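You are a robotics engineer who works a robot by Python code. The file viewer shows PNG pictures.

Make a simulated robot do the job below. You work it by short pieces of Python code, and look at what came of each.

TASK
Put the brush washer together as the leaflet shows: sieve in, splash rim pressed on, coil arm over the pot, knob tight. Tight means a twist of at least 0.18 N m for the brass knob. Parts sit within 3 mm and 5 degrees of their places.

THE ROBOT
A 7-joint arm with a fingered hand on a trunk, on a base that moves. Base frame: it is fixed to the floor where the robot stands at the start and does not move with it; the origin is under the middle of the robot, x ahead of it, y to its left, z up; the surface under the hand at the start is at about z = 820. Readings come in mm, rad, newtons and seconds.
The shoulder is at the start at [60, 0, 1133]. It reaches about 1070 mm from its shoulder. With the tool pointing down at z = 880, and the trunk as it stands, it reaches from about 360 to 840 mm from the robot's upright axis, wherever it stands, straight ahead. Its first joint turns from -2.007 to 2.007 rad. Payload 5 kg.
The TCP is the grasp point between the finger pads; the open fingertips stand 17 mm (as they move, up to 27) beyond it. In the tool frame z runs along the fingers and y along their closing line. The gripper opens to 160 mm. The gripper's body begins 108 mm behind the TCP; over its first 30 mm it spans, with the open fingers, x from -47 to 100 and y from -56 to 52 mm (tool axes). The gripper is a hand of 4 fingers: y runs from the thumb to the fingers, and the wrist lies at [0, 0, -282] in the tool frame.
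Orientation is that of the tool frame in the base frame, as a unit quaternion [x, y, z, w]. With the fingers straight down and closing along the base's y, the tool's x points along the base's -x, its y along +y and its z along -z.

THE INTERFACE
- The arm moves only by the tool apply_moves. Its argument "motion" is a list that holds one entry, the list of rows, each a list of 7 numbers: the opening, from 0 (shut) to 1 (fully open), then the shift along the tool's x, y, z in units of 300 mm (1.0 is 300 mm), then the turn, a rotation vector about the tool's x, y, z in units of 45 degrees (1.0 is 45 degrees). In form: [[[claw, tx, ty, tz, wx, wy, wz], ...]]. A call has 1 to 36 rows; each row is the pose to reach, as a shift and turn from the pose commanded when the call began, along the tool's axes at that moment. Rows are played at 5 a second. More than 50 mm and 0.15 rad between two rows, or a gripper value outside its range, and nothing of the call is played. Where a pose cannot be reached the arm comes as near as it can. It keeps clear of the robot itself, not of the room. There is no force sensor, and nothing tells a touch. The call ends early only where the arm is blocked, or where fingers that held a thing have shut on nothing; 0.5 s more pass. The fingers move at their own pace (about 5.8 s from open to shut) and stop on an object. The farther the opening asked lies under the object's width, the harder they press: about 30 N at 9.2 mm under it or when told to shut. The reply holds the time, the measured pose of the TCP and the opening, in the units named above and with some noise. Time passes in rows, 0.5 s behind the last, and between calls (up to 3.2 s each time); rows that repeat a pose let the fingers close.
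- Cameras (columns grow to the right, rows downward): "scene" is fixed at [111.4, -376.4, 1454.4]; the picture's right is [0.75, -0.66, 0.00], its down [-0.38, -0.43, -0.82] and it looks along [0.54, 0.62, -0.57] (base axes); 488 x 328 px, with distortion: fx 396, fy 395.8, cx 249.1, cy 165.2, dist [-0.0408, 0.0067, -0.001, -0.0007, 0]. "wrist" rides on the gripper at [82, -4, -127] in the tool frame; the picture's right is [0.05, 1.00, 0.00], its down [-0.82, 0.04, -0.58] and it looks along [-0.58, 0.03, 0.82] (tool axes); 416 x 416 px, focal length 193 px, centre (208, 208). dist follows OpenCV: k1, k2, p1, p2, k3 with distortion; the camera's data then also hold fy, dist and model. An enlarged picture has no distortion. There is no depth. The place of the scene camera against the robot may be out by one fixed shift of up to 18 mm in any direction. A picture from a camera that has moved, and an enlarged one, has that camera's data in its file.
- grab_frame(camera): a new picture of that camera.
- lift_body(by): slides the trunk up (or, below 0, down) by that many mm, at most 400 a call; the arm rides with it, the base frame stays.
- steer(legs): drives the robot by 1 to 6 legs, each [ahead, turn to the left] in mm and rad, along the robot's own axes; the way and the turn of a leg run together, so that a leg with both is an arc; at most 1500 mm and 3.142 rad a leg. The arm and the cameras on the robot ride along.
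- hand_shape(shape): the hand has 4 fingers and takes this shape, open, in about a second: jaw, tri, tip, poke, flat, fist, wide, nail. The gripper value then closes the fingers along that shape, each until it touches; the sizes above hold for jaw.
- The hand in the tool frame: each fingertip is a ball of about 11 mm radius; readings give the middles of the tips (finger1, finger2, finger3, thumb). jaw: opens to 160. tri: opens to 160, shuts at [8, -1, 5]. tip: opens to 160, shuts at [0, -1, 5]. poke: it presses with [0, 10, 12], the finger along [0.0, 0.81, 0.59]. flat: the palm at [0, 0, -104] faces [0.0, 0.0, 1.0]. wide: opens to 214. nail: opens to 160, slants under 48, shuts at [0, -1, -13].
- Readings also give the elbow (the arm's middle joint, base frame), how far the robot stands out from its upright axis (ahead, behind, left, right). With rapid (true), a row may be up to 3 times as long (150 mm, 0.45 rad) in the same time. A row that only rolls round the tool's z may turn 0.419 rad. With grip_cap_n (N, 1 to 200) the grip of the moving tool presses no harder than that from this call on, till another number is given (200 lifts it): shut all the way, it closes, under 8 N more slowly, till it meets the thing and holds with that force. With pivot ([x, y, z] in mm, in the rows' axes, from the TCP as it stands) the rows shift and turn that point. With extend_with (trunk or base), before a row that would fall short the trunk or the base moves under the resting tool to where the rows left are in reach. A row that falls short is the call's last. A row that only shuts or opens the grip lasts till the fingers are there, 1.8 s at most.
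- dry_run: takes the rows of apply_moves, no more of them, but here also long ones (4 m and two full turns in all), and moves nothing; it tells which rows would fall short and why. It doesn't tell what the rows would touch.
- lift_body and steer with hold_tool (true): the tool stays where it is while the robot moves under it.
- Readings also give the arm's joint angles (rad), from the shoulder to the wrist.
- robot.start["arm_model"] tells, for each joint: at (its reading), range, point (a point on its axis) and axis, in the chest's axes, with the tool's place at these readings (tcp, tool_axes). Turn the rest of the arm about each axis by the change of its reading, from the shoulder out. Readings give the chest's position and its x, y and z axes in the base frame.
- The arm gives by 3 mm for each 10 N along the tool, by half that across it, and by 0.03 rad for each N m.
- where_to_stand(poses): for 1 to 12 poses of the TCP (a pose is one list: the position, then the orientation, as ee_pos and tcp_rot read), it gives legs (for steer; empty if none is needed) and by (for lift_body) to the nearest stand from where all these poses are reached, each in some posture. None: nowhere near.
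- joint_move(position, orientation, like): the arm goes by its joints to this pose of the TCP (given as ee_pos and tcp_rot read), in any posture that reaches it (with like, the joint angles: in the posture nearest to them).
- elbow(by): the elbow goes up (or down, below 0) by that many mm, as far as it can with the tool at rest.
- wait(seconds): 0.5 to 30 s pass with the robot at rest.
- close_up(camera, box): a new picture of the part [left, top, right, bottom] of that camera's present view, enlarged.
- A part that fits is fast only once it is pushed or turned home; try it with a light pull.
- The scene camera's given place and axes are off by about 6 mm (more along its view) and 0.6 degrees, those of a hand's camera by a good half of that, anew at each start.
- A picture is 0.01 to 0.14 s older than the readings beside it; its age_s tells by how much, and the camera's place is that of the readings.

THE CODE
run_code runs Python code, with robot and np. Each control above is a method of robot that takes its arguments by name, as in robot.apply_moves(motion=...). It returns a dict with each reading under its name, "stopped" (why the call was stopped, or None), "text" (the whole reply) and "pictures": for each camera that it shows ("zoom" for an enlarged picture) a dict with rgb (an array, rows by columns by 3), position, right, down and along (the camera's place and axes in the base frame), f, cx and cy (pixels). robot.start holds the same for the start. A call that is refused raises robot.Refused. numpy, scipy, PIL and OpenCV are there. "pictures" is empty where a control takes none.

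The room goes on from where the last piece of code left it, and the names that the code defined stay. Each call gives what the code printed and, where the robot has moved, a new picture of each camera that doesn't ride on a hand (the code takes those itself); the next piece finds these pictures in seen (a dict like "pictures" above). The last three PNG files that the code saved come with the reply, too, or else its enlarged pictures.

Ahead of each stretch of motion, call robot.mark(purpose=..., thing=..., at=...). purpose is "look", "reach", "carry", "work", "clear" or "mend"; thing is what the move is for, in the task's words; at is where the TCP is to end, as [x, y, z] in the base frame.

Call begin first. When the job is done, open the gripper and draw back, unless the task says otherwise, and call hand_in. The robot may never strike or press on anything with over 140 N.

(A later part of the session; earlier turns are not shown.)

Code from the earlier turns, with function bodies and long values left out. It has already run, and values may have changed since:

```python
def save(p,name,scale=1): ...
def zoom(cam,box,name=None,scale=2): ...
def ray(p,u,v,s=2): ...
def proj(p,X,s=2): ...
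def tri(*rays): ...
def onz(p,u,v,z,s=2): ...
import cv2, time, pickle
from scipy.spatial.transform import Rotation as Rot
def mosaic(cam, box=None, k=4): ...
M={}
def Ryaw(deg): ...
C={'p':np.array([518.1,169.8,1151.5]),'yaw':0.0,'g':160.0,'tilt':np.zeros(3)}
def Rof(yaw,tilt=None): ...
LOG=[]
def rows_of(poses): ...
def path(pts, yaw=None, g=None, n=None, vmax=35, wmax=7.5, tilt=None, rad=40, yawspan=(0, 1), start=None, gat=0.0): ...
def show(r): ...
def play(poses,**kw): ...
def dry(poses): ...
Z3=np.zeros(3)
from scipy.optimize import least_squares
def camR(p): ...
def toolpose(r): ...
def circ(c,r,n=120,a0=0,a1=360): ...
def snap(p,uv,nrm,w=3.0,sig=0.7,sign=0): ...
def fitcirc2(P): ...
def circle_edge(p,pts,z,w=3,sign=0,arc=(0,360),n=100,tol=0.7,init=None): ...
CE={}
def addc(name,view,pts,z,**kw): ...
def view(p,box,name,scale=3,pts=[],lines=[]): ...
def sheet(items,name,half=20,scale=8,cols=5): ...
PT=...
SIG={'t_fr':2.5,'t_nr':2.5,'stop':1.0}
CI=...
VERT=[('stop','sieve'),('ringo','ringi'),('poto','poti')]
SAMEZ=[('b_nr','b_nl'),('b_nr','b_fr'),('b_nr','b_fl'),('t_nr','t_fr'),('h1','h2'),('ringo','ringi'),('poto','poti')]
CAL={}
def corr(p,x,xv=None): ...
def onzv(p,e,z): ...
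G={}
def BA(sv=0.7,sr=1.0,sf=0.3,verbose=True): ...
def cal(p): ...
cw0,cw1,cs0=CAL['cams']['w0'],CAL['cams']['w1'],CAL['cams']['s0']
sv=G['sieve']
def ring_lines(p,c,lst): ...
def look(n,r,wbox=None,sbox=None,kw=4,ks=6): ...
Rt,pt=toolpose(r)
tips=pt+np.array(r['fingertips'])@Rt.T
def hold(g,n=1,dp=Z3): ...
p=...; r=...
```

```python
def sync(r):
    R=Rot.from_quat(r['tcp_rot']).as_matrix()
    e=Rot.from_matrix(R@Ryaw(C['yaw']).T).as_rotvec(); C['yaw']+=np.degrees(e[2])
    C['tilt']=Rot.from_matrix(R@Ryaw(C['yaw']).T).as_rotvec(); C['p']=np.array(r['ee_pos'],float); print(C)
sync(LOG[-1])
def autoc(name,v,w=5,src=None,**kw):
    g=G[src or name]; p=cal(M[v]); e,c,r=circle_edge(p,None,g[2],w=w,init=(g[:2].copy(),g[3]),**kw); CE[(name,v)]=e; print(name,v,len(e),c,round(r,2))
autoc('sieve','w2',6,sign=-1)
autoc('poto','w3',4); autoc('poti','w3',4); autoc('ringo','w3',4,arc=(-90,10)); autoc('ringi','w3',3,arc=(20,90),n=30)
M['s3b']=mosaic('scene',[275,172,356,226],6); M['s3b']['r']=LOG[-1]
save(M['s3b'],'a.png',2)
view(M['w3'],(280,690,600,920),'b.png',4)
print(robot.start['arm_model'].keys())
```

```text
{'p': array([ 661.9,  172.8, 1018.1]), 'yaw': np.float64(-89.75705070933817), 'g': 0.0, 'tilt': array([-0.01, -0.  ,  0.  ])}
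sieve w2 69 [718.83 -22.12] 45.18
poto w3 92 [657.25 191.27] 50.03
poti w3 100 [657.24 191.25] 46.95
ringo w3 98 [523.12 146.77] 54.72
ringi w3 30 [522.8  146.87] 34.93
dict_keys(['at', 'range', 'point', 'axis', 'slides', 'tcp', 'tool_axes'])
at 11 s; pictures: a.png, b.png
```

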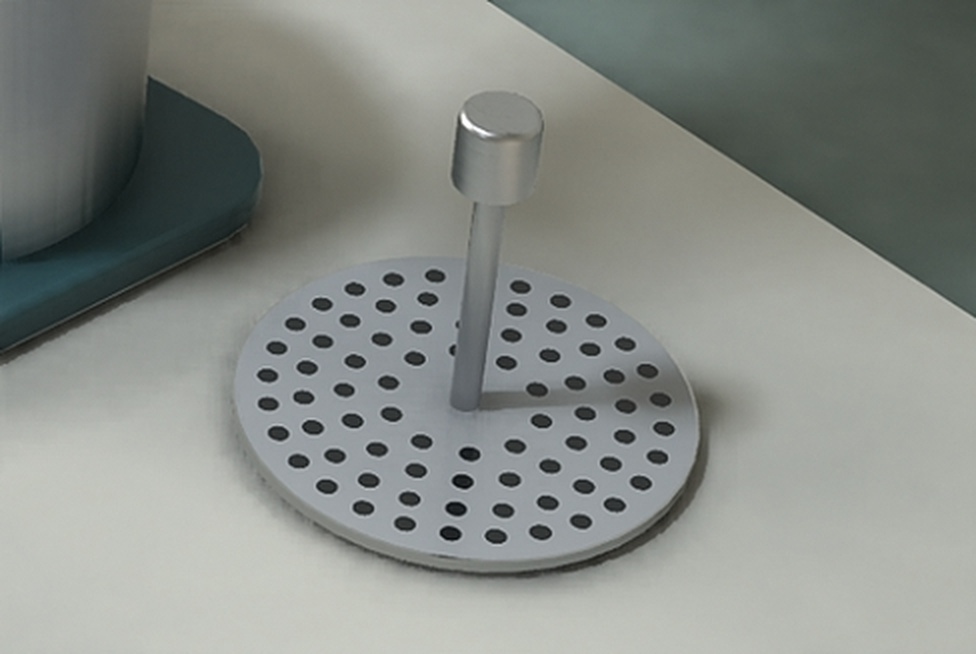

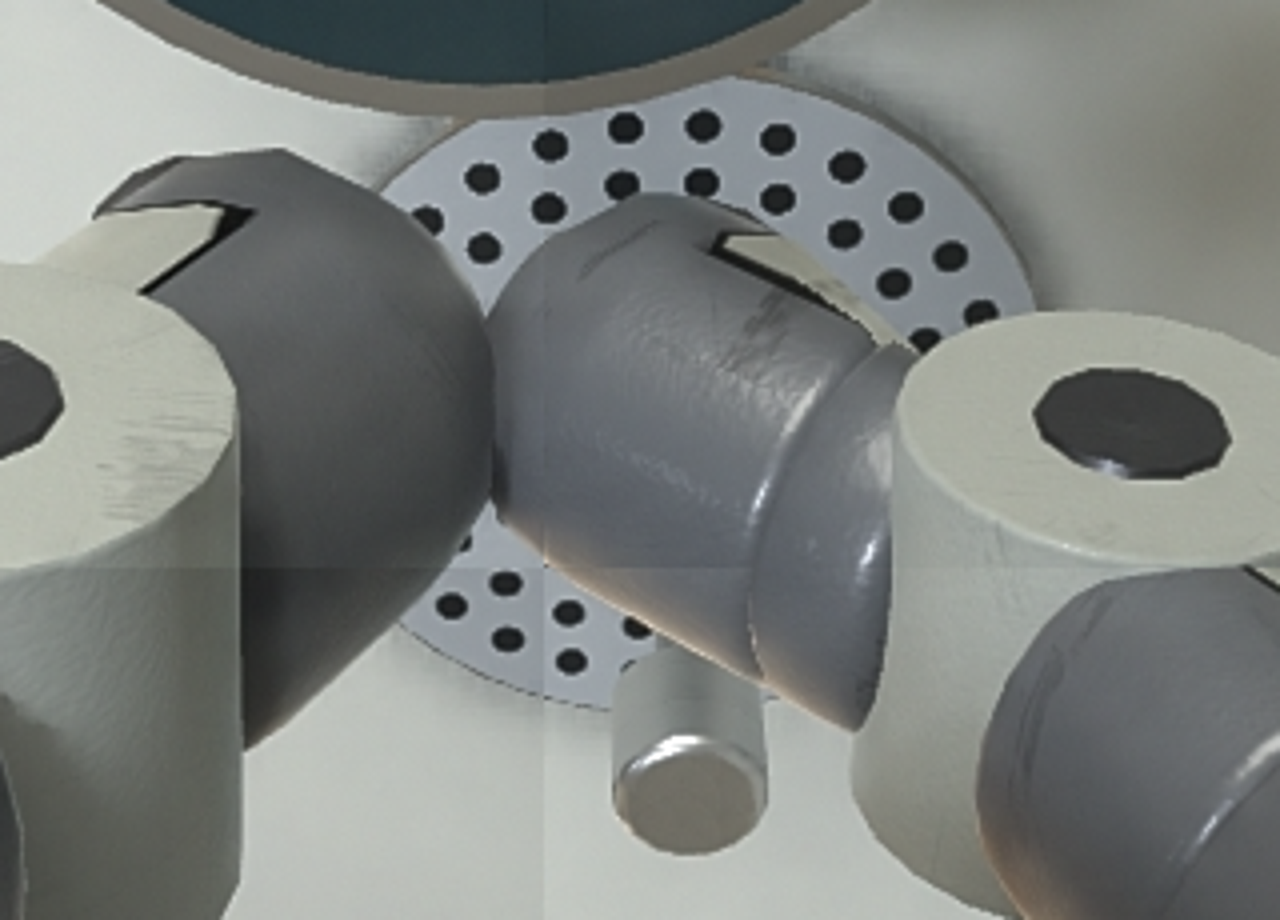

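```python
addc('sieve2','s3b',[(117.5,190),(210,128.5),(349,212),(252,279),(310,156)],845,w=3)
CI['sieve2']=[685,60,836,45.3]; SAMEZ.append(('sieve','sieve2')); VERT.append(('stop2','sieve2')); SAMEZ.append(('stop','stop2'))
PT[('stop2','w3')]=(280+689/4,690+803/4); PT[('stop2','s3b')]=(251,56.5); SIG['stop2']=1.0
PT[('b_fr','w3')]=(757/1.3,1322/1.3); PT[('stop','w2')]=(618.5/1.5,597/1.5)
# ledge
addc('ledge','w3',[(372/1.3,655/1.3),(523/1.3,495/1.3),(675/1.3,655/1.3),(523/1.3,815/1.3)],866,w=2)
CI['ledge']=[656,191,866,40]; VERT.append(('ledge','poti'))
G['ledge']=np.array([656.3,190.8,866,40.]); autoc('ledge','w0',3,arc=(-80,80),n=50)
BA()
```

```text
sieve2 s3b 83 [691.71  53.69] 45.69
ledge w3 100 [655.54 188.06] 40.04
ledge w0 50 [656.45 191.21] 39.97
wrist [-2.91  2.14  0.11  1.11 -2.41 -2.28 -0.01] [1.17 1.79 2.32 0.71 0.68 0.81 0.3 ] 
scene [-4.99 -2.49 -6.47 -5.86  4.94 12.42  0.  ] [1.13 2.41 1.6  2.02 1.2  1.63 0.3 ] cost 43.55655085851412
w0 [-0.07  0.08  0.25  0.22 -0.04  0.12]
w1 [ 0.76 -0.98 -0.5   0.54  0.7  -0.34]
w2 [-0.5   0.51 -0.04 -0.19 -0.45  0.45]
w3 [-0.39  0.26  0.31 -0.25  0.15 -0.21]
b_fl [810.2  437.89 832.2 ] [1.6  1.39 1.2 ]
b_fr [ 779.1  -101.26  832.17] [0.81 0.83 1.2 ]
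b_nl [461.14 456.8  832.2 ] [1.17 1.27 1.2 ]
b_nr [430.58 -81.09 832.2 ] [0.71 0.76 1.19]
h1 [527.08 518.3  832.34] [1.41 1.67 1.62]
h2 [637.82 698.26 832.33] [2.06 2.33 1.62]
lc [819.54 201.57 831.86] [1.25 0.88 1.45]
lk [849.08 224.57 881.34] [1.36 0.94 1.36]
stop [718.2  -23.24 908.21] [0.59 0.6  1.06]
stop2 [684.11  58.62 908.21] [0.57 0.53 1.06]
t_fr [ 987.89 -131.89  819.52] [1.75 1.54 1.42]
t_nr [418.39 -99.33 819.52] [0.93 0.98 1.42]
ledge [656.78 190.91 867.52  39.9 ] [0.66 0.53 1.17 0.15]
poti [656.77 190.91 922.61  46.9 ] [0.66 0.52 1.01 0.12]
poto [656.77 190.92 922.61  50.01] [0.65 0.52 1.01 0.13]
ringi [522.27 146.44 845.56  34.76] [0.53 0.58 1.14 0.1 ]
ringo [522.29 146.4  845.58  55.04] [0.53 0.58 1.14 0.14]
sieve [718.32 -23.25 836.35  45.3 ] [0.58 0.59 1.18 0.14]
sieve2 [684.16  58.63 836.4   45.17] [0.56 0.52 1.18 0.13]
{'prior': 1.9, ('pose', 'w1'): 1.9, ('stop', 'w1'): 1.5, ('stop2', 'w3'): 1.9, ('b_fr', 'w3'): 1.6, ('sieve', 'w1'): 1.9, ('sieve', 'w0'): 2.2, ('sieve', 's0'): 2.1, ('ringo', 'w0'): 2.2, ('ringi', 'w0'): 3.7, ('ringo', 's0'): 1.5, ('ringi', 's0'): 2.2, ('poti', 'w0'): 1.6, ('poto', 's0'): 1.5, ('sieve2', 's3b'): 1.8}
at 11 s; pictures: none, as the robot has not moved
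```

```python
robot.mark(purpose='mend',thing='sieve',at=[685.5,58.6,903])
r=robot.hand_shape(shape='jaw'); show(r)
r=play(path([[685.5,58.3,1000],[685.5,58.3,903]],yaw=-90,tilt=Z3,g=28,n=22,rad=45))
look(4,r,[104,104,312,312],[275,150,356,226])
def ov(n,r,lines=lambda p:[],sw=1.5,ss=2):
    Rt,pt=toolpose(r); tips=pt+np.array(r['fingertips'])@Rt.T; print(tips)
    for k,nm,sc in(('w%d'%n,'a.png',sw),('s%d'%n,'b.png',ss)):
        if k in M:
            p=cal(M[k]); view(p,(0,0,*p['rgb'].shape[1::-1]),nm,sc,pts=[proj(p,tips,1)],lines=lines(p))
ov(4,r,lambda p:ring_lines(p,G['sieve2'],[(907,8),(836.4,45.3)]))
```

```text
stopped None t 12.0 ee [662.0, 172.8, 1017.9] cmd [ 661.9  172.8 1018.1] yaw -89.76 roterr deg [0. 0. 0.] grip 159.9 
 tips [[30.1, 91.4, 5.7], [0.1, 85.9, 8.5], [-30.0, 92.1, 6.8], [-0.9, -86.8, 7.0]] 
 q [-0.325, 0.607, -0.065, 1.393, -0.347, 1.353, -0.127] chest [0.2, 0.4, 1132.2]
stopped None t 19.0 ee [685.6, 58.7, 903.8] cmd [685.5  58.3 903. ] yaw -90.0 roterr deg [-0.32 -0.    0.24] grip 27.7 
 tips [[30.2, 23.5, 5.9], [-1.0, 24.6, 6.7], [-29.7, 24.7, 6.4], [0.0, -26.4, 3.9]] 
 q [-0.141, 0.745, -0.068, 1.473, -0.241, 1.086, -0.236] chest [0.3, 0.4, 1132.2]
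cam in tool [  80.41   -4.66 -125.36]
[[708.97  88.97 897.73]
 [710.2   57.77 897.11]
 [710.43  29.07 897.57]
 [659.2   58.57 899.9 ]]
at 19 s; pictures: scene, a.png, b.png
```

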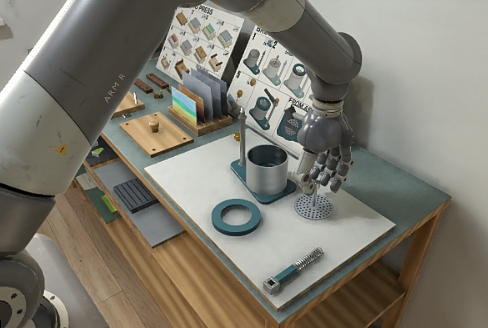

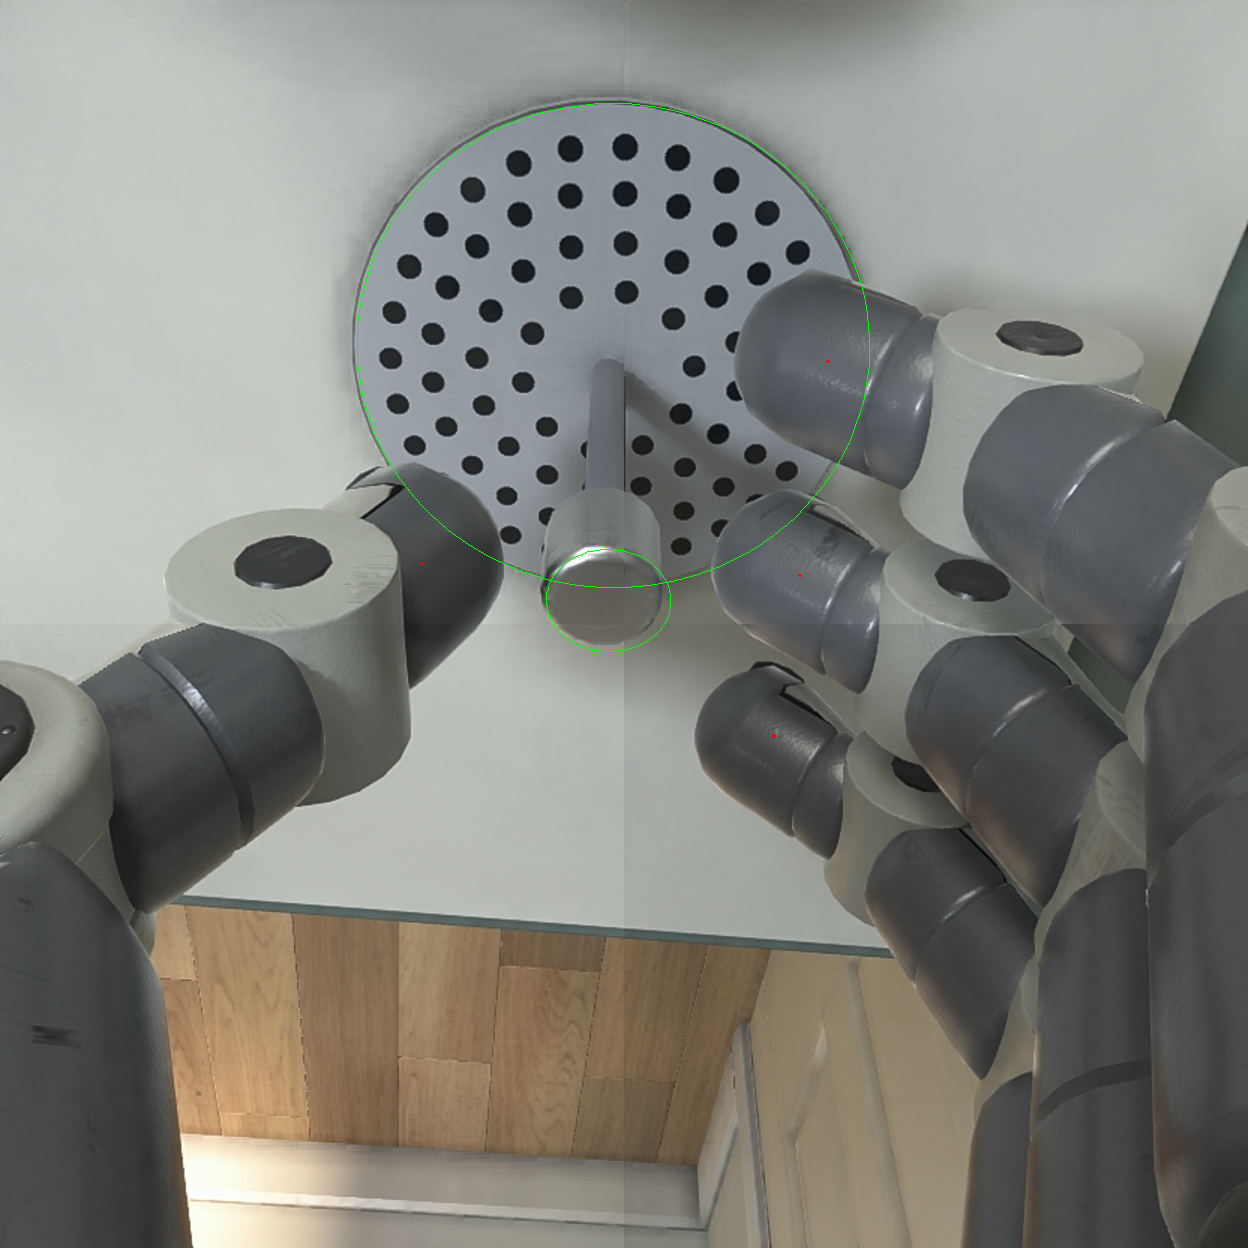

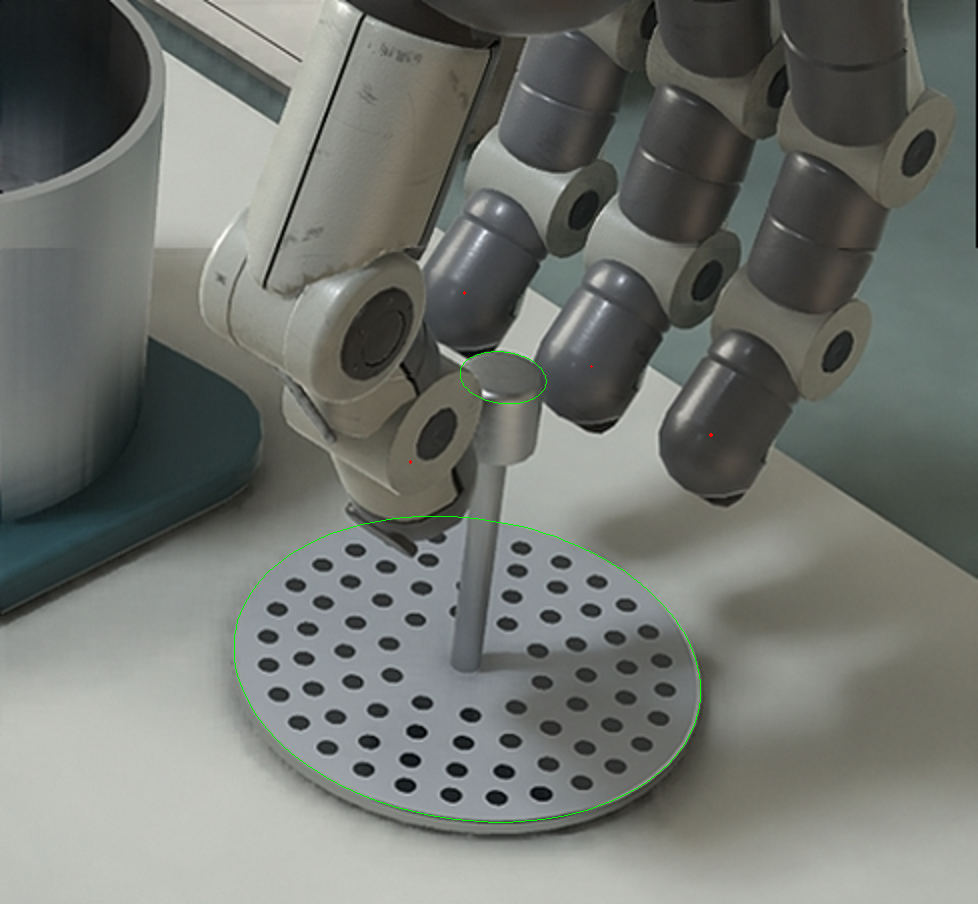

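```python
autoc('sieve2','w4',5,sign=-1); PT[('stop2','w4')]=(602.5/1.5,601/1.5)
r=play(hold(0,3),grip_cap_n=7)
look(5,r,[104,104,312,312],[275,150,356,226])
ov(5,r,lambda p:ring_lines(p,G['sieve2'],[(907,8),(836.4,45.3)]))
```

```text
sieve2 w4 62 [683.17  59.11] 44.75
stopped None t 21.1 ee [685.5, 58.6, 904.1] cmd [685.5  58.3 903. ] yaw -90.0 roterr deg [-0.32 -0.    0.24] grip 6.9 
 tips [[29.3, 8.0, 5.0], [0.3, 17.5, 7.1], [-30.0, 4.7, 4.7], [0.7, -16.8, 4.2]] 
 q [-0.141, 0.745, -0.068, 1.475, -0.241, 1.084, -0.236] chest [0.2, 0.4, 1132.2]
cam in tool [  80.51   -4.76 -125.36]
[[693.38  87.9  898.93]
 [703.    58.93 897.  ]
 [690.33  28.59 899.57]
 [668.7   59.21 899.9 ]]
at 21 s; pictures: scene, a.png, b.png
```

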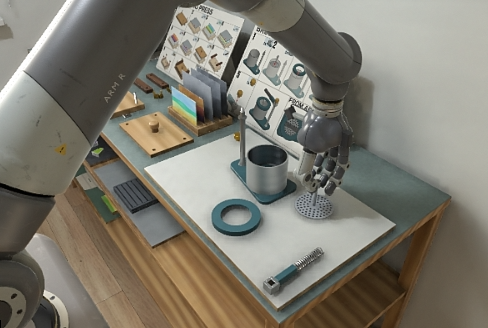

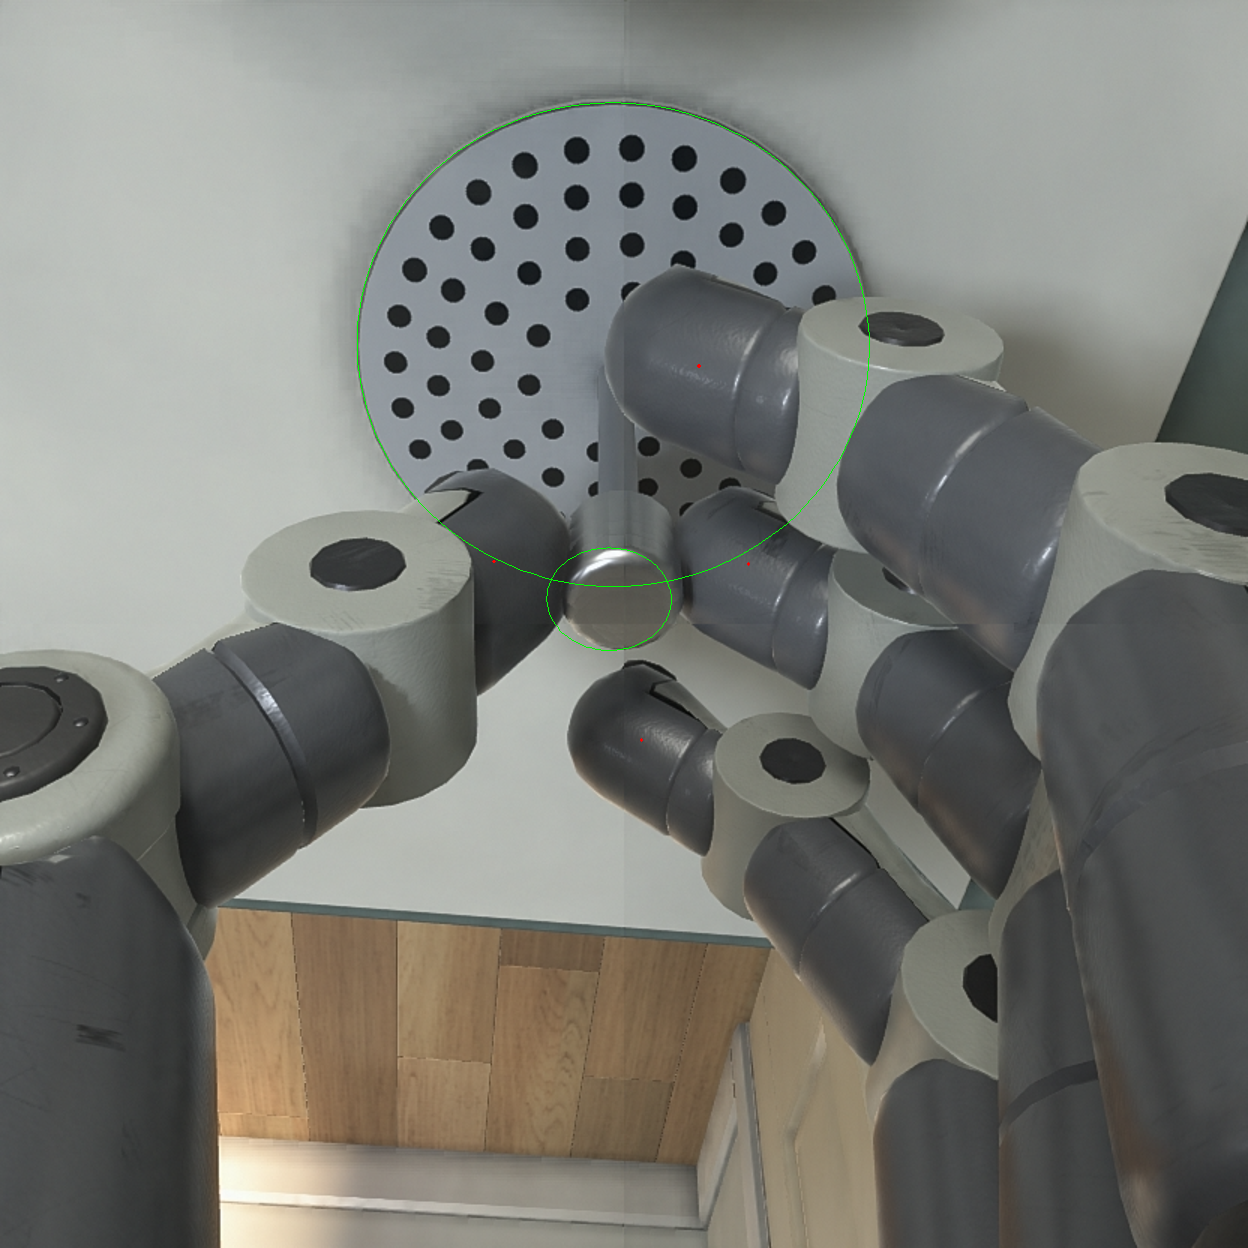

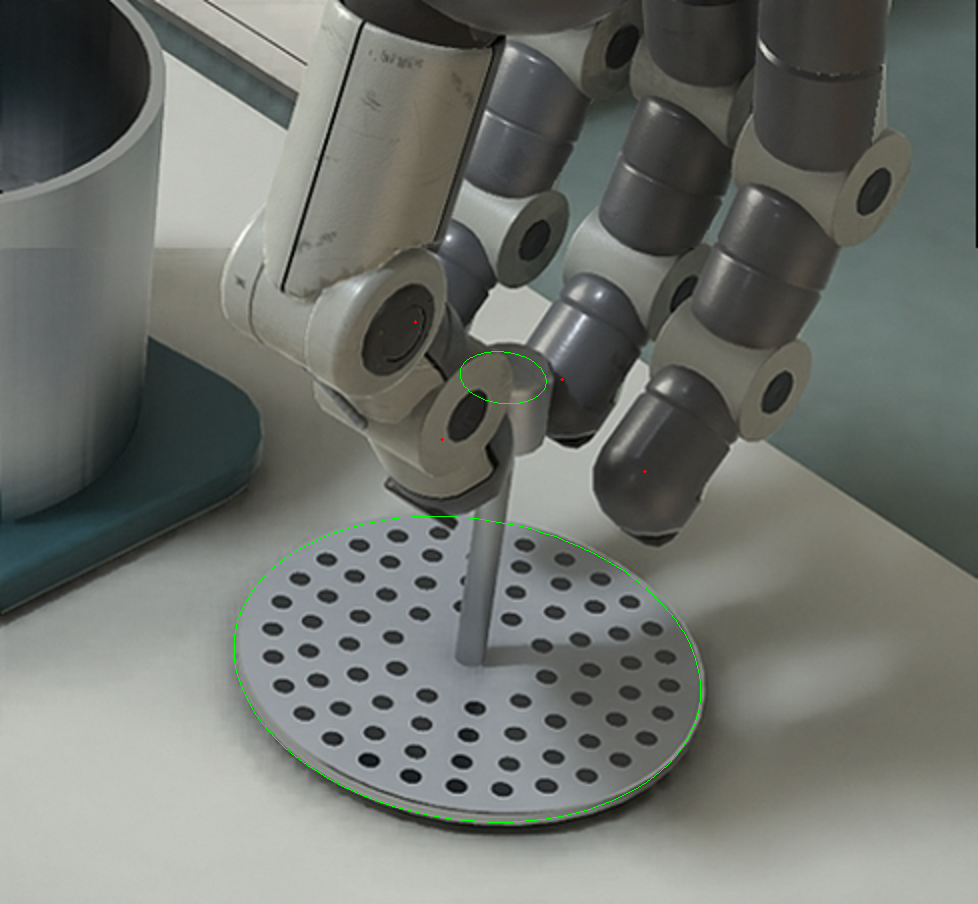

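```python
robot.mark(purpose='carry',thing='sieve',at=[657,190.7,938.5])
r=play(path([[685.5,58.3,928]],n=5))
look(6,r,[104,104,312,312],[275,140,356,226])
ov(6,r,lambda p:ring_lines(p,G['sieve2']+[1.5,0,0,0],[(907+25,8),(836.4+25,45.3)]))
```

```text
stopped None t 22.4 ee [684.8, 57.9, 929.0] cmd [685.5  58.3 928. ] yaw -90.0 roterr deg [-0.32 -0.    0.24] grip 6.3 
 tips [[29.3, 8.0, 5.0], [0.3, 17.5, 7.1], [-30.0, 4.7, 4.7], [0.7, -16.8, 4.2]] 
 q [-0.143, 0.707, -0.072, 1.466, -0.26, 1.14, -0.251] chest [0.3, 0.4, 1132.2]
cam in tool [  81.8    -5.25 -127.86]
[[692.68  87.2  923.83]
 [702.3   58.23 921.9 ]
 [689.63  27.89 924.47]
 [668.    58.51 924.8 ]]
at 22 s; pictures: scene, a.png, b.png
```

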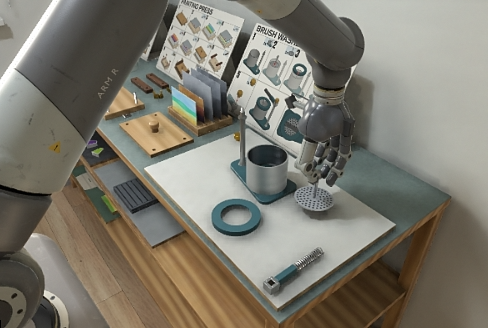

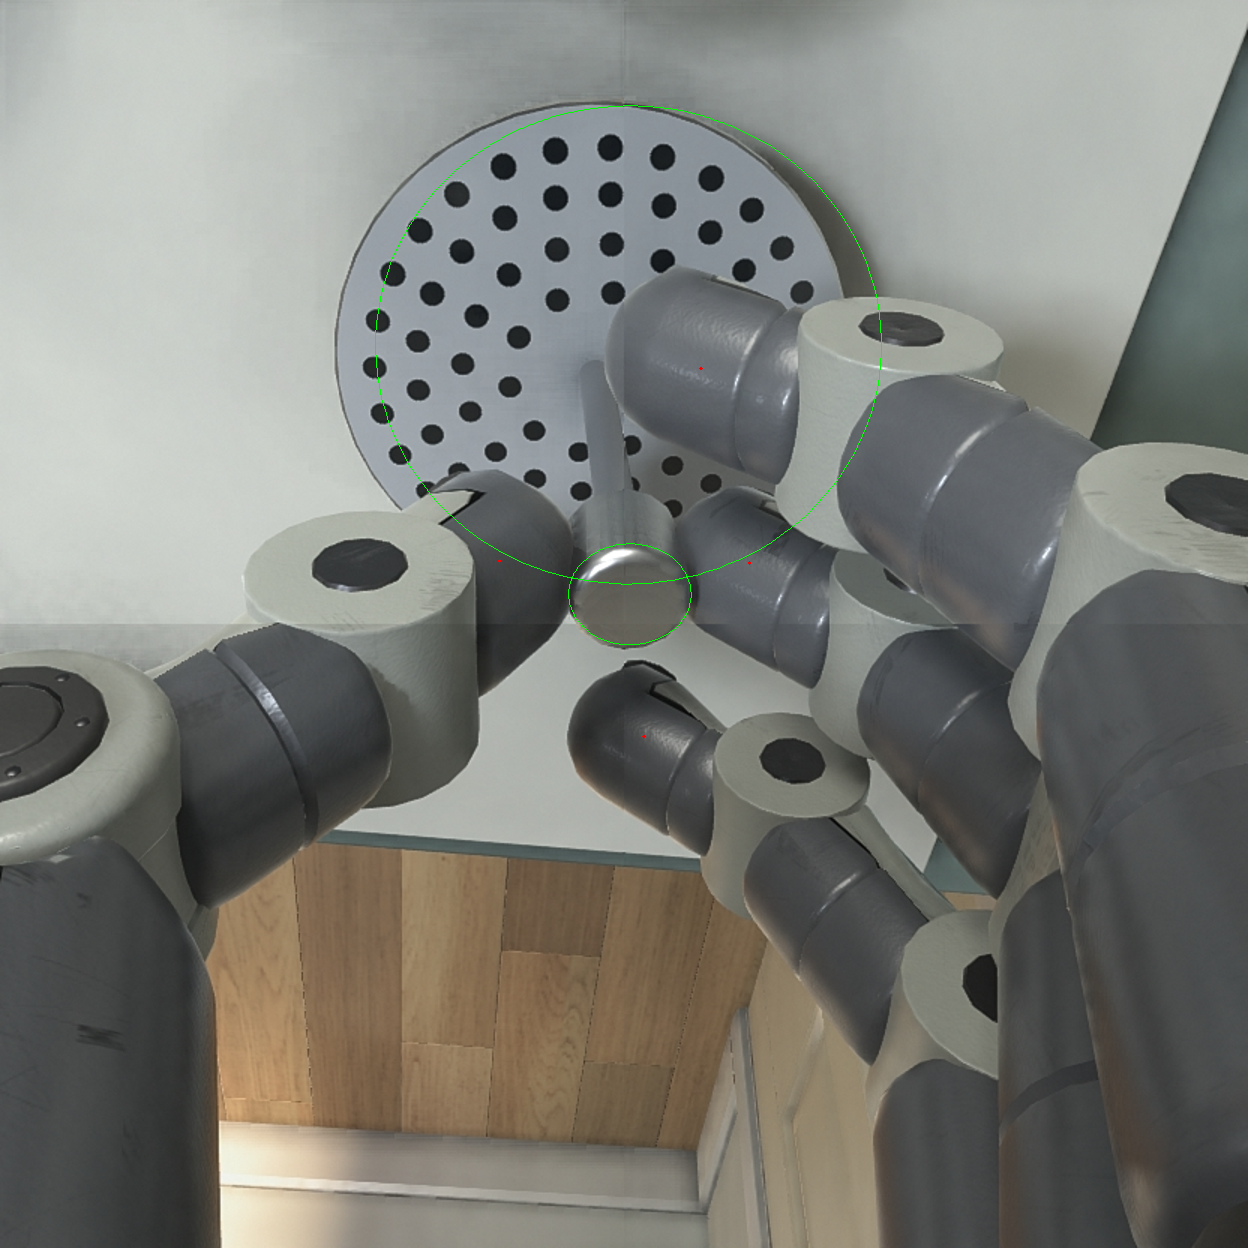

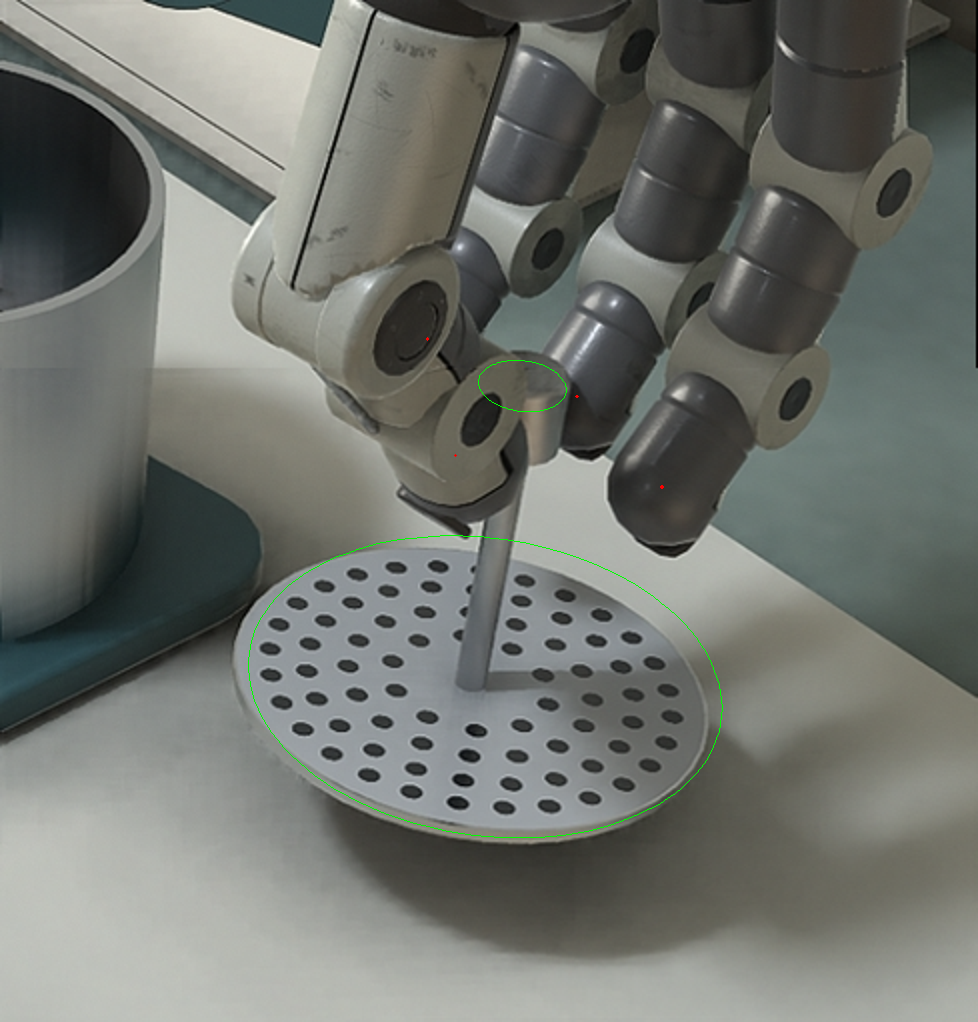

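```python
def circ3(c,R,r,z=0,n=100,a0=0,a1=360): return circ([0,0,z],r,n,a0,a1)@R.T+c
def Rt2(t): return Rot.from_rotvec([np.radians(t[0]),np.radians(t[1]),0]).as_matrix()
def dots(p,box,thr=0.55,amin=15,amax=600):
    g=np.asarray(p['rgb'],float).mean(2)[box[1]:box[3],box[0]:box[2]]
    bg=cv2.morphologyEx(g.astype(np.float32),cv2.MORPH_CLOSE,cv2.getStructuringElement(cv2.MORPH_ELLIPSE,(25,25)))
    n,lab,st,ce=cv2.connectedComponentsWithStats((g<thr*bg).astype(np.uint8))
    return np.array([ce[i]+.5+box[:2] for i in range(1,n) if amin<st[i,4]<amax and st[i,4]>0.66*st[i,2]*st[i,3] and 0.5<st[i,2]/st[i,3]<2])
d=dots(M['w4'],np.array([220,50,600,400])); P=onzv(cal(M['w4']),d,836.4); c,_=fitcirc2(onzv(cal(M['w4']),CE[('sieve2','w4')],836.4)); print(np.sort(np.linalg.norm(P[:,:2]-c,axis=1))*45.3/_)
d=dots(M['s3b'],np.array([110,120,360,290]),0.65); P=onzv(cal(M['s3b']),d,836.4); print(np.sort(np.linalg.norm(P[:,:2]-G['sieve2'][:2],axis=1)))
```

```text
[15.33 15.36 15.42 15.43 15.44 15.44 15.48 15.49 15.51 22.81 23.48 23.49
 23.55 23.55 23.62 23.62 23.64 23.66 23.66 23.67 23.67 23.7  23.72 31.69
 31.71 31.76 31.77 31.78 31.79 31.79 31.79 31.8  31.8  31.8  31.81 31.82
 31.86 31.87 31.89 38.94 38.95 38.96 38.97 38.97 38.98 38.98 38.98 38.99
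 39.01 39.01 39.02 39.03 39.03 39.04 39.08 39.09]
[15.01 15.12 15.14 15.16 15.33 15.39 15.5  15.55 15.6  23.03 23.15 23.16
 23.16 23.18 23.3  23.39 23.4  23.51 23.52 23.55 23.61 23.72 23.75 23.83
 31.18 31.25 31.28 31.32 31.32 31.35 31.36 31.39 31.44 31.51 31.52 31.6
 31.63 31.7  31.74 31.74 31.81 31.81 31.83 31.85 38.33 38.38 38.38 38.39
 38.4  38.41 38.46 38.47 38.47 38.5  38.53 38.59 38.71 38.73 38.75 38.8
 38.81 38.84 38.87 38.89 38.92 38.92 38.93 38.94 38.96 39.02]
at 22 s; pictures: none, as the robot has not moved
```

```python
RR=np.array([15.4,23.55,31.7,38.85])
def sieve_pose(obs,x0,top=None):
    def f(x):
        R=Rt2(x[3:]); out=[]
        for p,d,s in obs:
            D=p['along'][None]+p['right'][None]*((d[:,0:1]-p['cx'])/p['f'])+p['down'][None]*((d[:,1:2]-p['cy'])/p['f'])
            P=p['position']+D*(((x[:3]-p['position'])@R[:,2])/(D@R[:,2]))[:,None]
            rr=np.linalg.norm(P-x[:3],axis=1); e=rr[:,None]-RR; out.append(e[np.arange(len(e)),np.abs(e).argmin(1)]/s)
        if top: out.append((proj(top[0],x[:3]+R[:,2]*71.8,1)-top[1])/1.0)
        return np.concatenate(out)
    s=least_squares(f,x0,loss='cauchy',f_scale=2); print(s.x,np.median(np.abs(s.fun)),len(s.fun)); return s.x
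dw=dots(M['w6'],np.array([200,50,600,400])); ds=dots(M['s6'],np.array([110,260,360,430]),0.65)
sieve_pose([(cal(M['w6']),dw,0.06)],[680,58.6,861,0,5],(cal(M['w6']),np.array([630,605])/1.5))
sieve_pose([(cal(M['s6']),ds,0.15)],[680,58.6,861,0,5])
sieve_pose([(cal(M['w6']),dw,0.06),(cal(M['s6']),ds,0.15)],[680,58.6,861,0,5],(cal(M['w6']),np.array([630,605])/1.5))
dw=dots(M['w4'],np.array([200,50,600,400]));sieve_pose([(cal(M['w4']),dw,0.06)],[684,58.6,836,0,0],(cal(M['w4']),np.array([602.5,601])/1.5))
```

```text
[679.63  58.95 863.03  -0.19   4.81] 0.5625072399446059 48
[684.09  60.79 860.5   -0.11   4.83] 0.21708581982300265 69
[679.79  59.03 863.91  -1.27   3.75] 2.9217696731428573 117
[683.15  58.31 834.6   -0.15   0.06] 0.4406329140684839 58
at 22 s; pictures: none, as the robot has not moved
```

```python
r=play(path([[684,60,1016],[655,190.5,1016],[655,190.5,1000]],tilt=[0,np.radians(-4.8),0],rad=40,n=14))
look(7,r,[104,104,312,312],[228,115,309,190])
ov(7,r,lambda p:ring_lines(p,G['poti'],[(922.6,50)]))
```

```text
stopped None t 25.5 ee [653.3, 190.7, 1000.6] cmd [ 655.   190.5 1000. ] yaw -90.0 roterr deg [0.16 0.1  0.09] grip 5.6 
 tips [[29.3, 8.0, 5.0], [-0.4, 16.8, 7.1], [-30.0, 4.7, 4.7], [0.7, -16.8, 4.2]] 
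 q [-0.36, 0.562, -0.054, 1.52, -0.305, 1.15, -0.002] chest [0.3, 0.5, 1132.2]
cam in tool [  81.17   -3.   -126.75]
[[661.64 220.02 996.35]
 [670.63 190.34 994.9 ]
 [658.42 160.72 996.22]
 [636.9  191.39 995.04]]
at 26 s; pictures: scene, a.png, b.png
```

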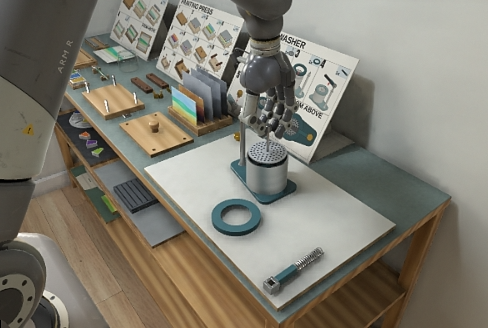

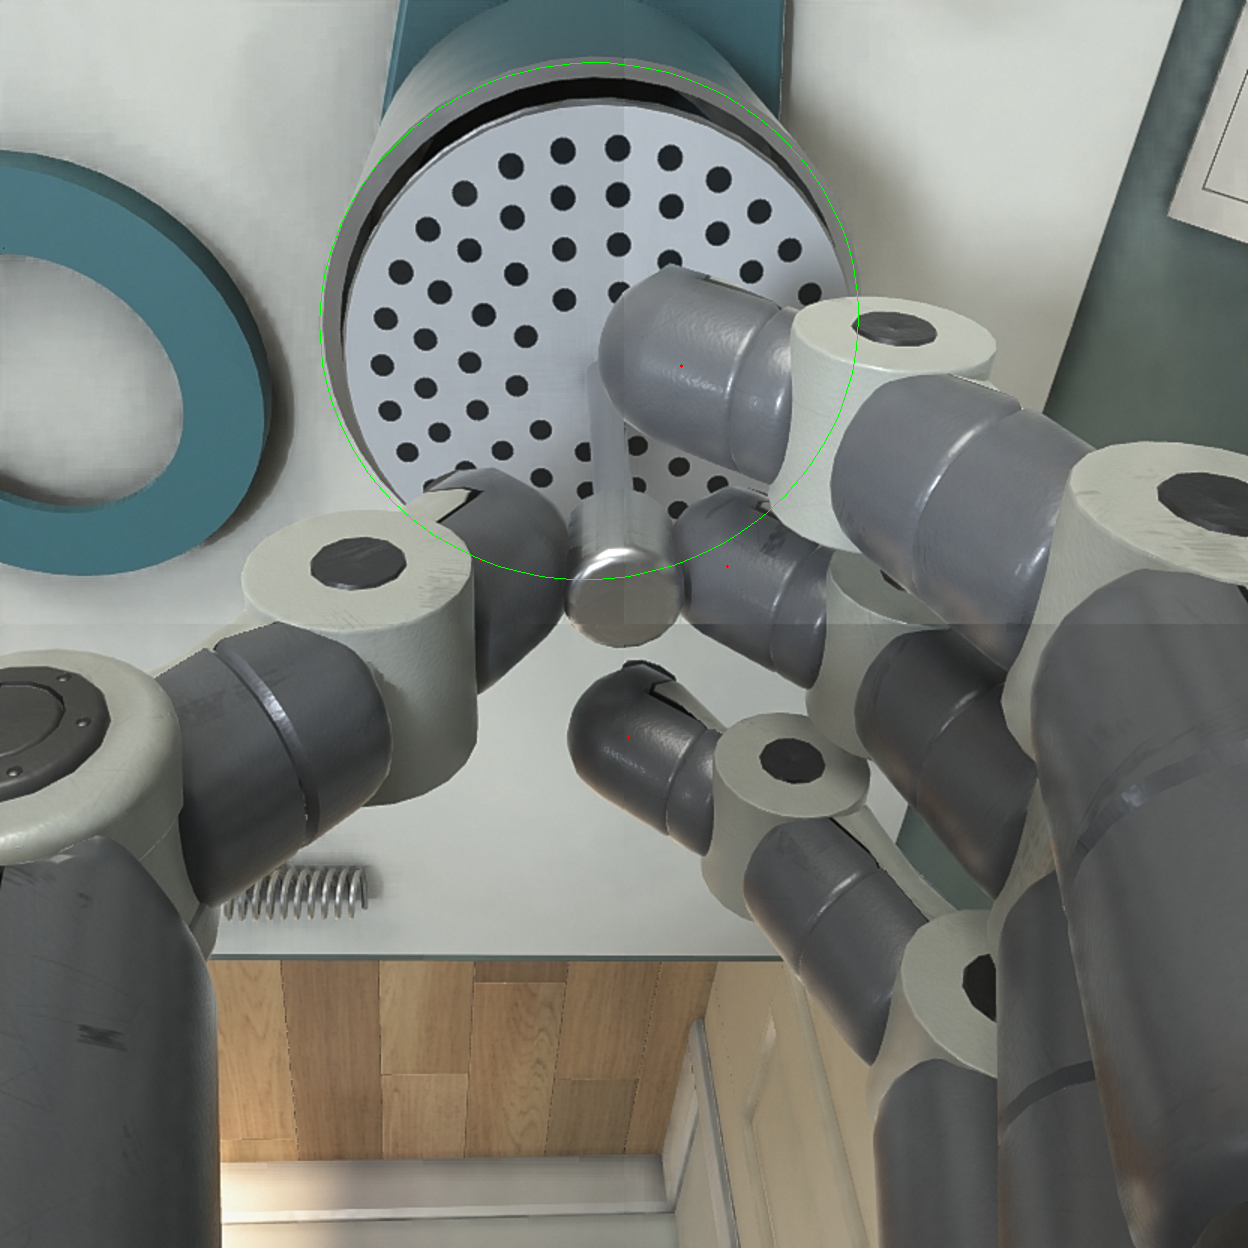

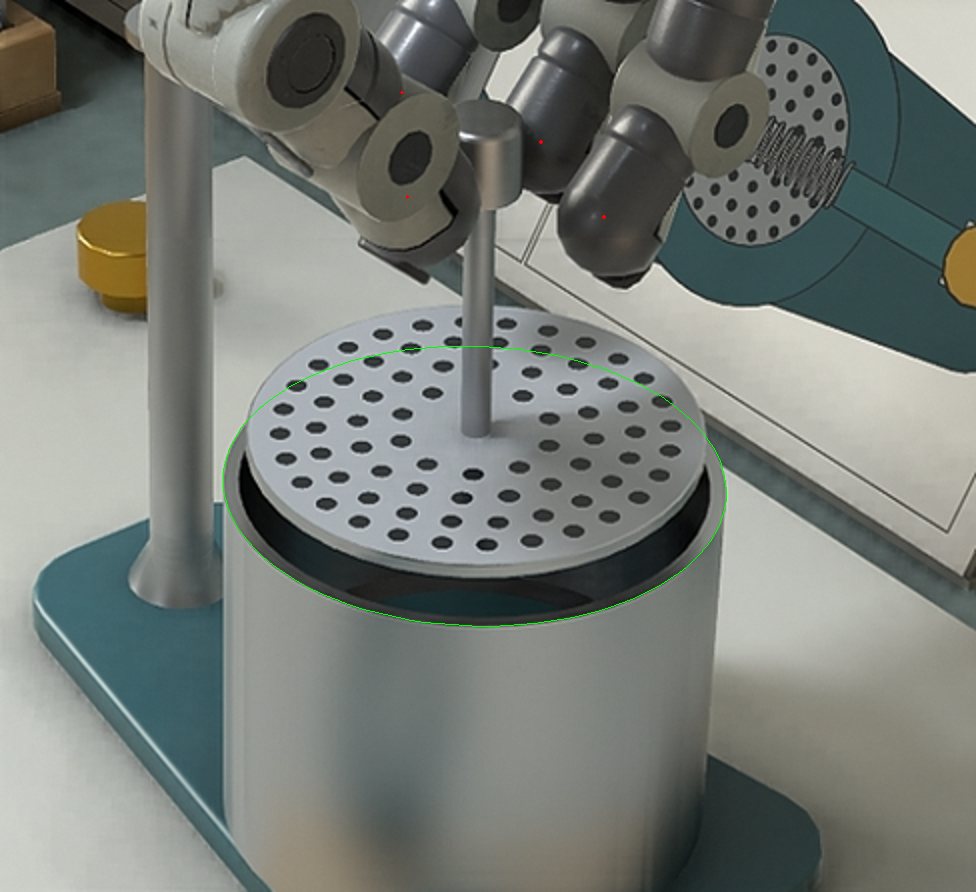

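```python
autoc('poti','w7',5,arc=(40,180),n=60); autoc('poto','w7',5,arc=(20,210),n=60); autoc('ringi','w7',4,arc=(10,90),n=30); autoc('ringo','w7',4,arc=(-110,-45),n=30)
BA(sv=1.0,sr=1.5)
cw,cs=CAL['cams']['w7'],cal(M['s7'])
dw=dots(M['w7'],np.array([230,80,560,345])); ds=dots(M['s7'],np.array([125,152,350,282]),0.65)
sieve_pose([(cw,dw,0.06)],[657.5,191,934,0,-1],(cw,np.array([624,603])/1.5))
sieve_pose([(cs,ds,0.15)],[657.5,191,934,0,-1])
x=sieve_pose([(cw,dw,0.06),(cs,ds,0.15)],[657.5,191,934,0,-1],(cw,np.array([624,603])/1.5)); print(x[:3]-G['poti'][:3])
```

```text
poti w7 60 [657.26 191.92] 46.86
poto w7 57 [657.28 192.  ] 49.9
ringi w7 30 [523.09 147.33] 34.74
ringo w7 29 [523.01 147.4 ] 55.14
wrist [-2.64  1.74  0.61  1.47 -2.26 -2.38 -0.01] [1.25 1.92 2.49 0.77 0.75 0.85 0.3 ] 
scene [-5.04 -2.13 -6.25 -6.19  5.07 11.9   0.  ] [1.13 2.57 1.71 2.19 1.23 1.8  0.3 ] cost 46.28599220876981
w0 [-0.13  0.01  0.48  0.25 -0.06 -0.03]
w1 [ 1.1  -1.47 -0.47  0.35  0.64 -0.57]
w2 [-0.79  0.96 -0.04 -0.17 -0.34  0.09]
w3 [-0.77  0.24  0.65 -0.3   0.53 -0.58]
w4 [ 0.12 -0.59  0.13  0.72  0.31  1.23]
w7 [ 0.26  0.51 -0.7  -0.4  -0.61  0.01]
b_fl [810.73 438.31 831.65] [1.67 1.42 1.26]
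b_fr [ 779.41 -101.42  831.62] [0.88 0.91 1.26]
b_nl [461.29 457.4  831.65] [1.25 1.35 1.26]
b_nr [430.47 -81.06 831.65] [0.8  0.89 1.25]
h1 [527.33 518.95 831.78] [1.49 1.72 1.66]
h2 [638.25 699.02 831.78] [2.16 2.39 1.66]
lc [819.99 201.74 831.3 ] [1.29 0.9  1.49]
lk [849.58 224.75 880.84] [1.4  0.96 1.4 ]
stop [718.44 -23.31 907.74] [0.64 0.67 1.1 ]
stop2 [684.33  58.66 907.74] [0.6  0.58 1.1 ]
t_fr [ 988.45 -132.22  818.97] [1.83 1.62 1.48]
t_nr [418.25 -99.32 818.97] [1.01 1.09 1.48]
ledge [657.05 191.15 867.    39.94] [0.7  0.57 1.22 0.15]
poti [657.04 191.15 922.16  46.96] [0.7  0.56 1.06 0.13]
poto [657.05 191.16 922.16  50.07] [0.69 0.56 1.06 0.13]
ringi [522.38 146.67 845.02  34.81] [0.58 0.65 1.2  0.11]
ringo [522.39 146.61 845.06  55.11] [0.59 0.65 1.2  0.15]
sieve [718.55 -23.31 835.85  45.36] [0.64 0.67 1.23 0.14]
sieve2 [684.35  58.66 835.91  45.19] [0.6  0.57 1.23 0.14]
{'prior': 1.9, ('pose', 'w1'): 1.6, ('pose', 'w4'): 1.5, ('stop', 'w1'): 1.5, ('stop2', 'w3'): 1.8, ('b_fr', 'w3'): 1.5, ('sieve', 'w1'): 1.9, ('sieve', 'w0'): 2.1, ('sieve', 's0'): 2.0, ('ringo', 'w0'): 2.2, ('ringi', 'w0'): 3.8, ('ringo', 's0'): 1.6, ('ringi', 's0'): 2.0, ('poti', 'w0'): 1.7, ('poto', 's0'): 1.4, ('sieve2', 's3b'): 1.9, ('tip', 's1', 1): 1.6}
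[657.2  191.03 933.4    0.34  -1.56] 0.6019651810239187 47
[659.2  193.65 932.05   0.57  -1.57] 0.2915039840793554 71
[657.18 191.3  934.08   0.5   -1.42] 1.0015180557828056 118
[ 0.14  0.14 11.92]
at 26 s; pictures: none, as the robot has not moved
```

```python
robot.mark(purpose='carry',thing='sieve',at=[655.6,190.6,937])
r=play(path([[655.0,190.5,980],[655.6,190.7,936.8]],n=11,rad=10))
look(8,r,[104,104,312,312],[228,115,309,190])
ov(8,r,lambda p:ring_lines(p,G['poti'],[(922.2,50),(871,45.3),(942.8,7)]))
print(tri(ray(CAL['cams']['w4'],765/1.5,663/1.5,1),ray(cal(M['s4']),728/2,505/2,1)))
```

```text
stopped None t 28.0 ee [655.1, 191.0, 937.6] cmd [655.6 190.7 936.8] yaw -90.0 roterr deg [0.16 0.1  0.09] grip 5.6 
 tips [[29.6, 7.0, 4.4], [-0.4, 16.8, 7.1], [-30.0, 4.7, 4.7], [0.7, -16.8, 4.2]] 
 q [-0.353, 0.639, -0.047, 1.567, -0.26, 1.002, 0.045] chest [0.2, 0.5, 1132.3]
cam in tool [  80.47   -3.77 -127.11]
[[662.39 220.62 933.87]
 [672.43 190.64 931.9 ]
 [660.22 161.02 933.22]
 [638.7  191.69 932.04]]
(array([713.73,  26.58, 879.07]), [1.7838249201893712, 1.7838249201896645])
at 28 s; pictures: scene, a.png, b.png
```

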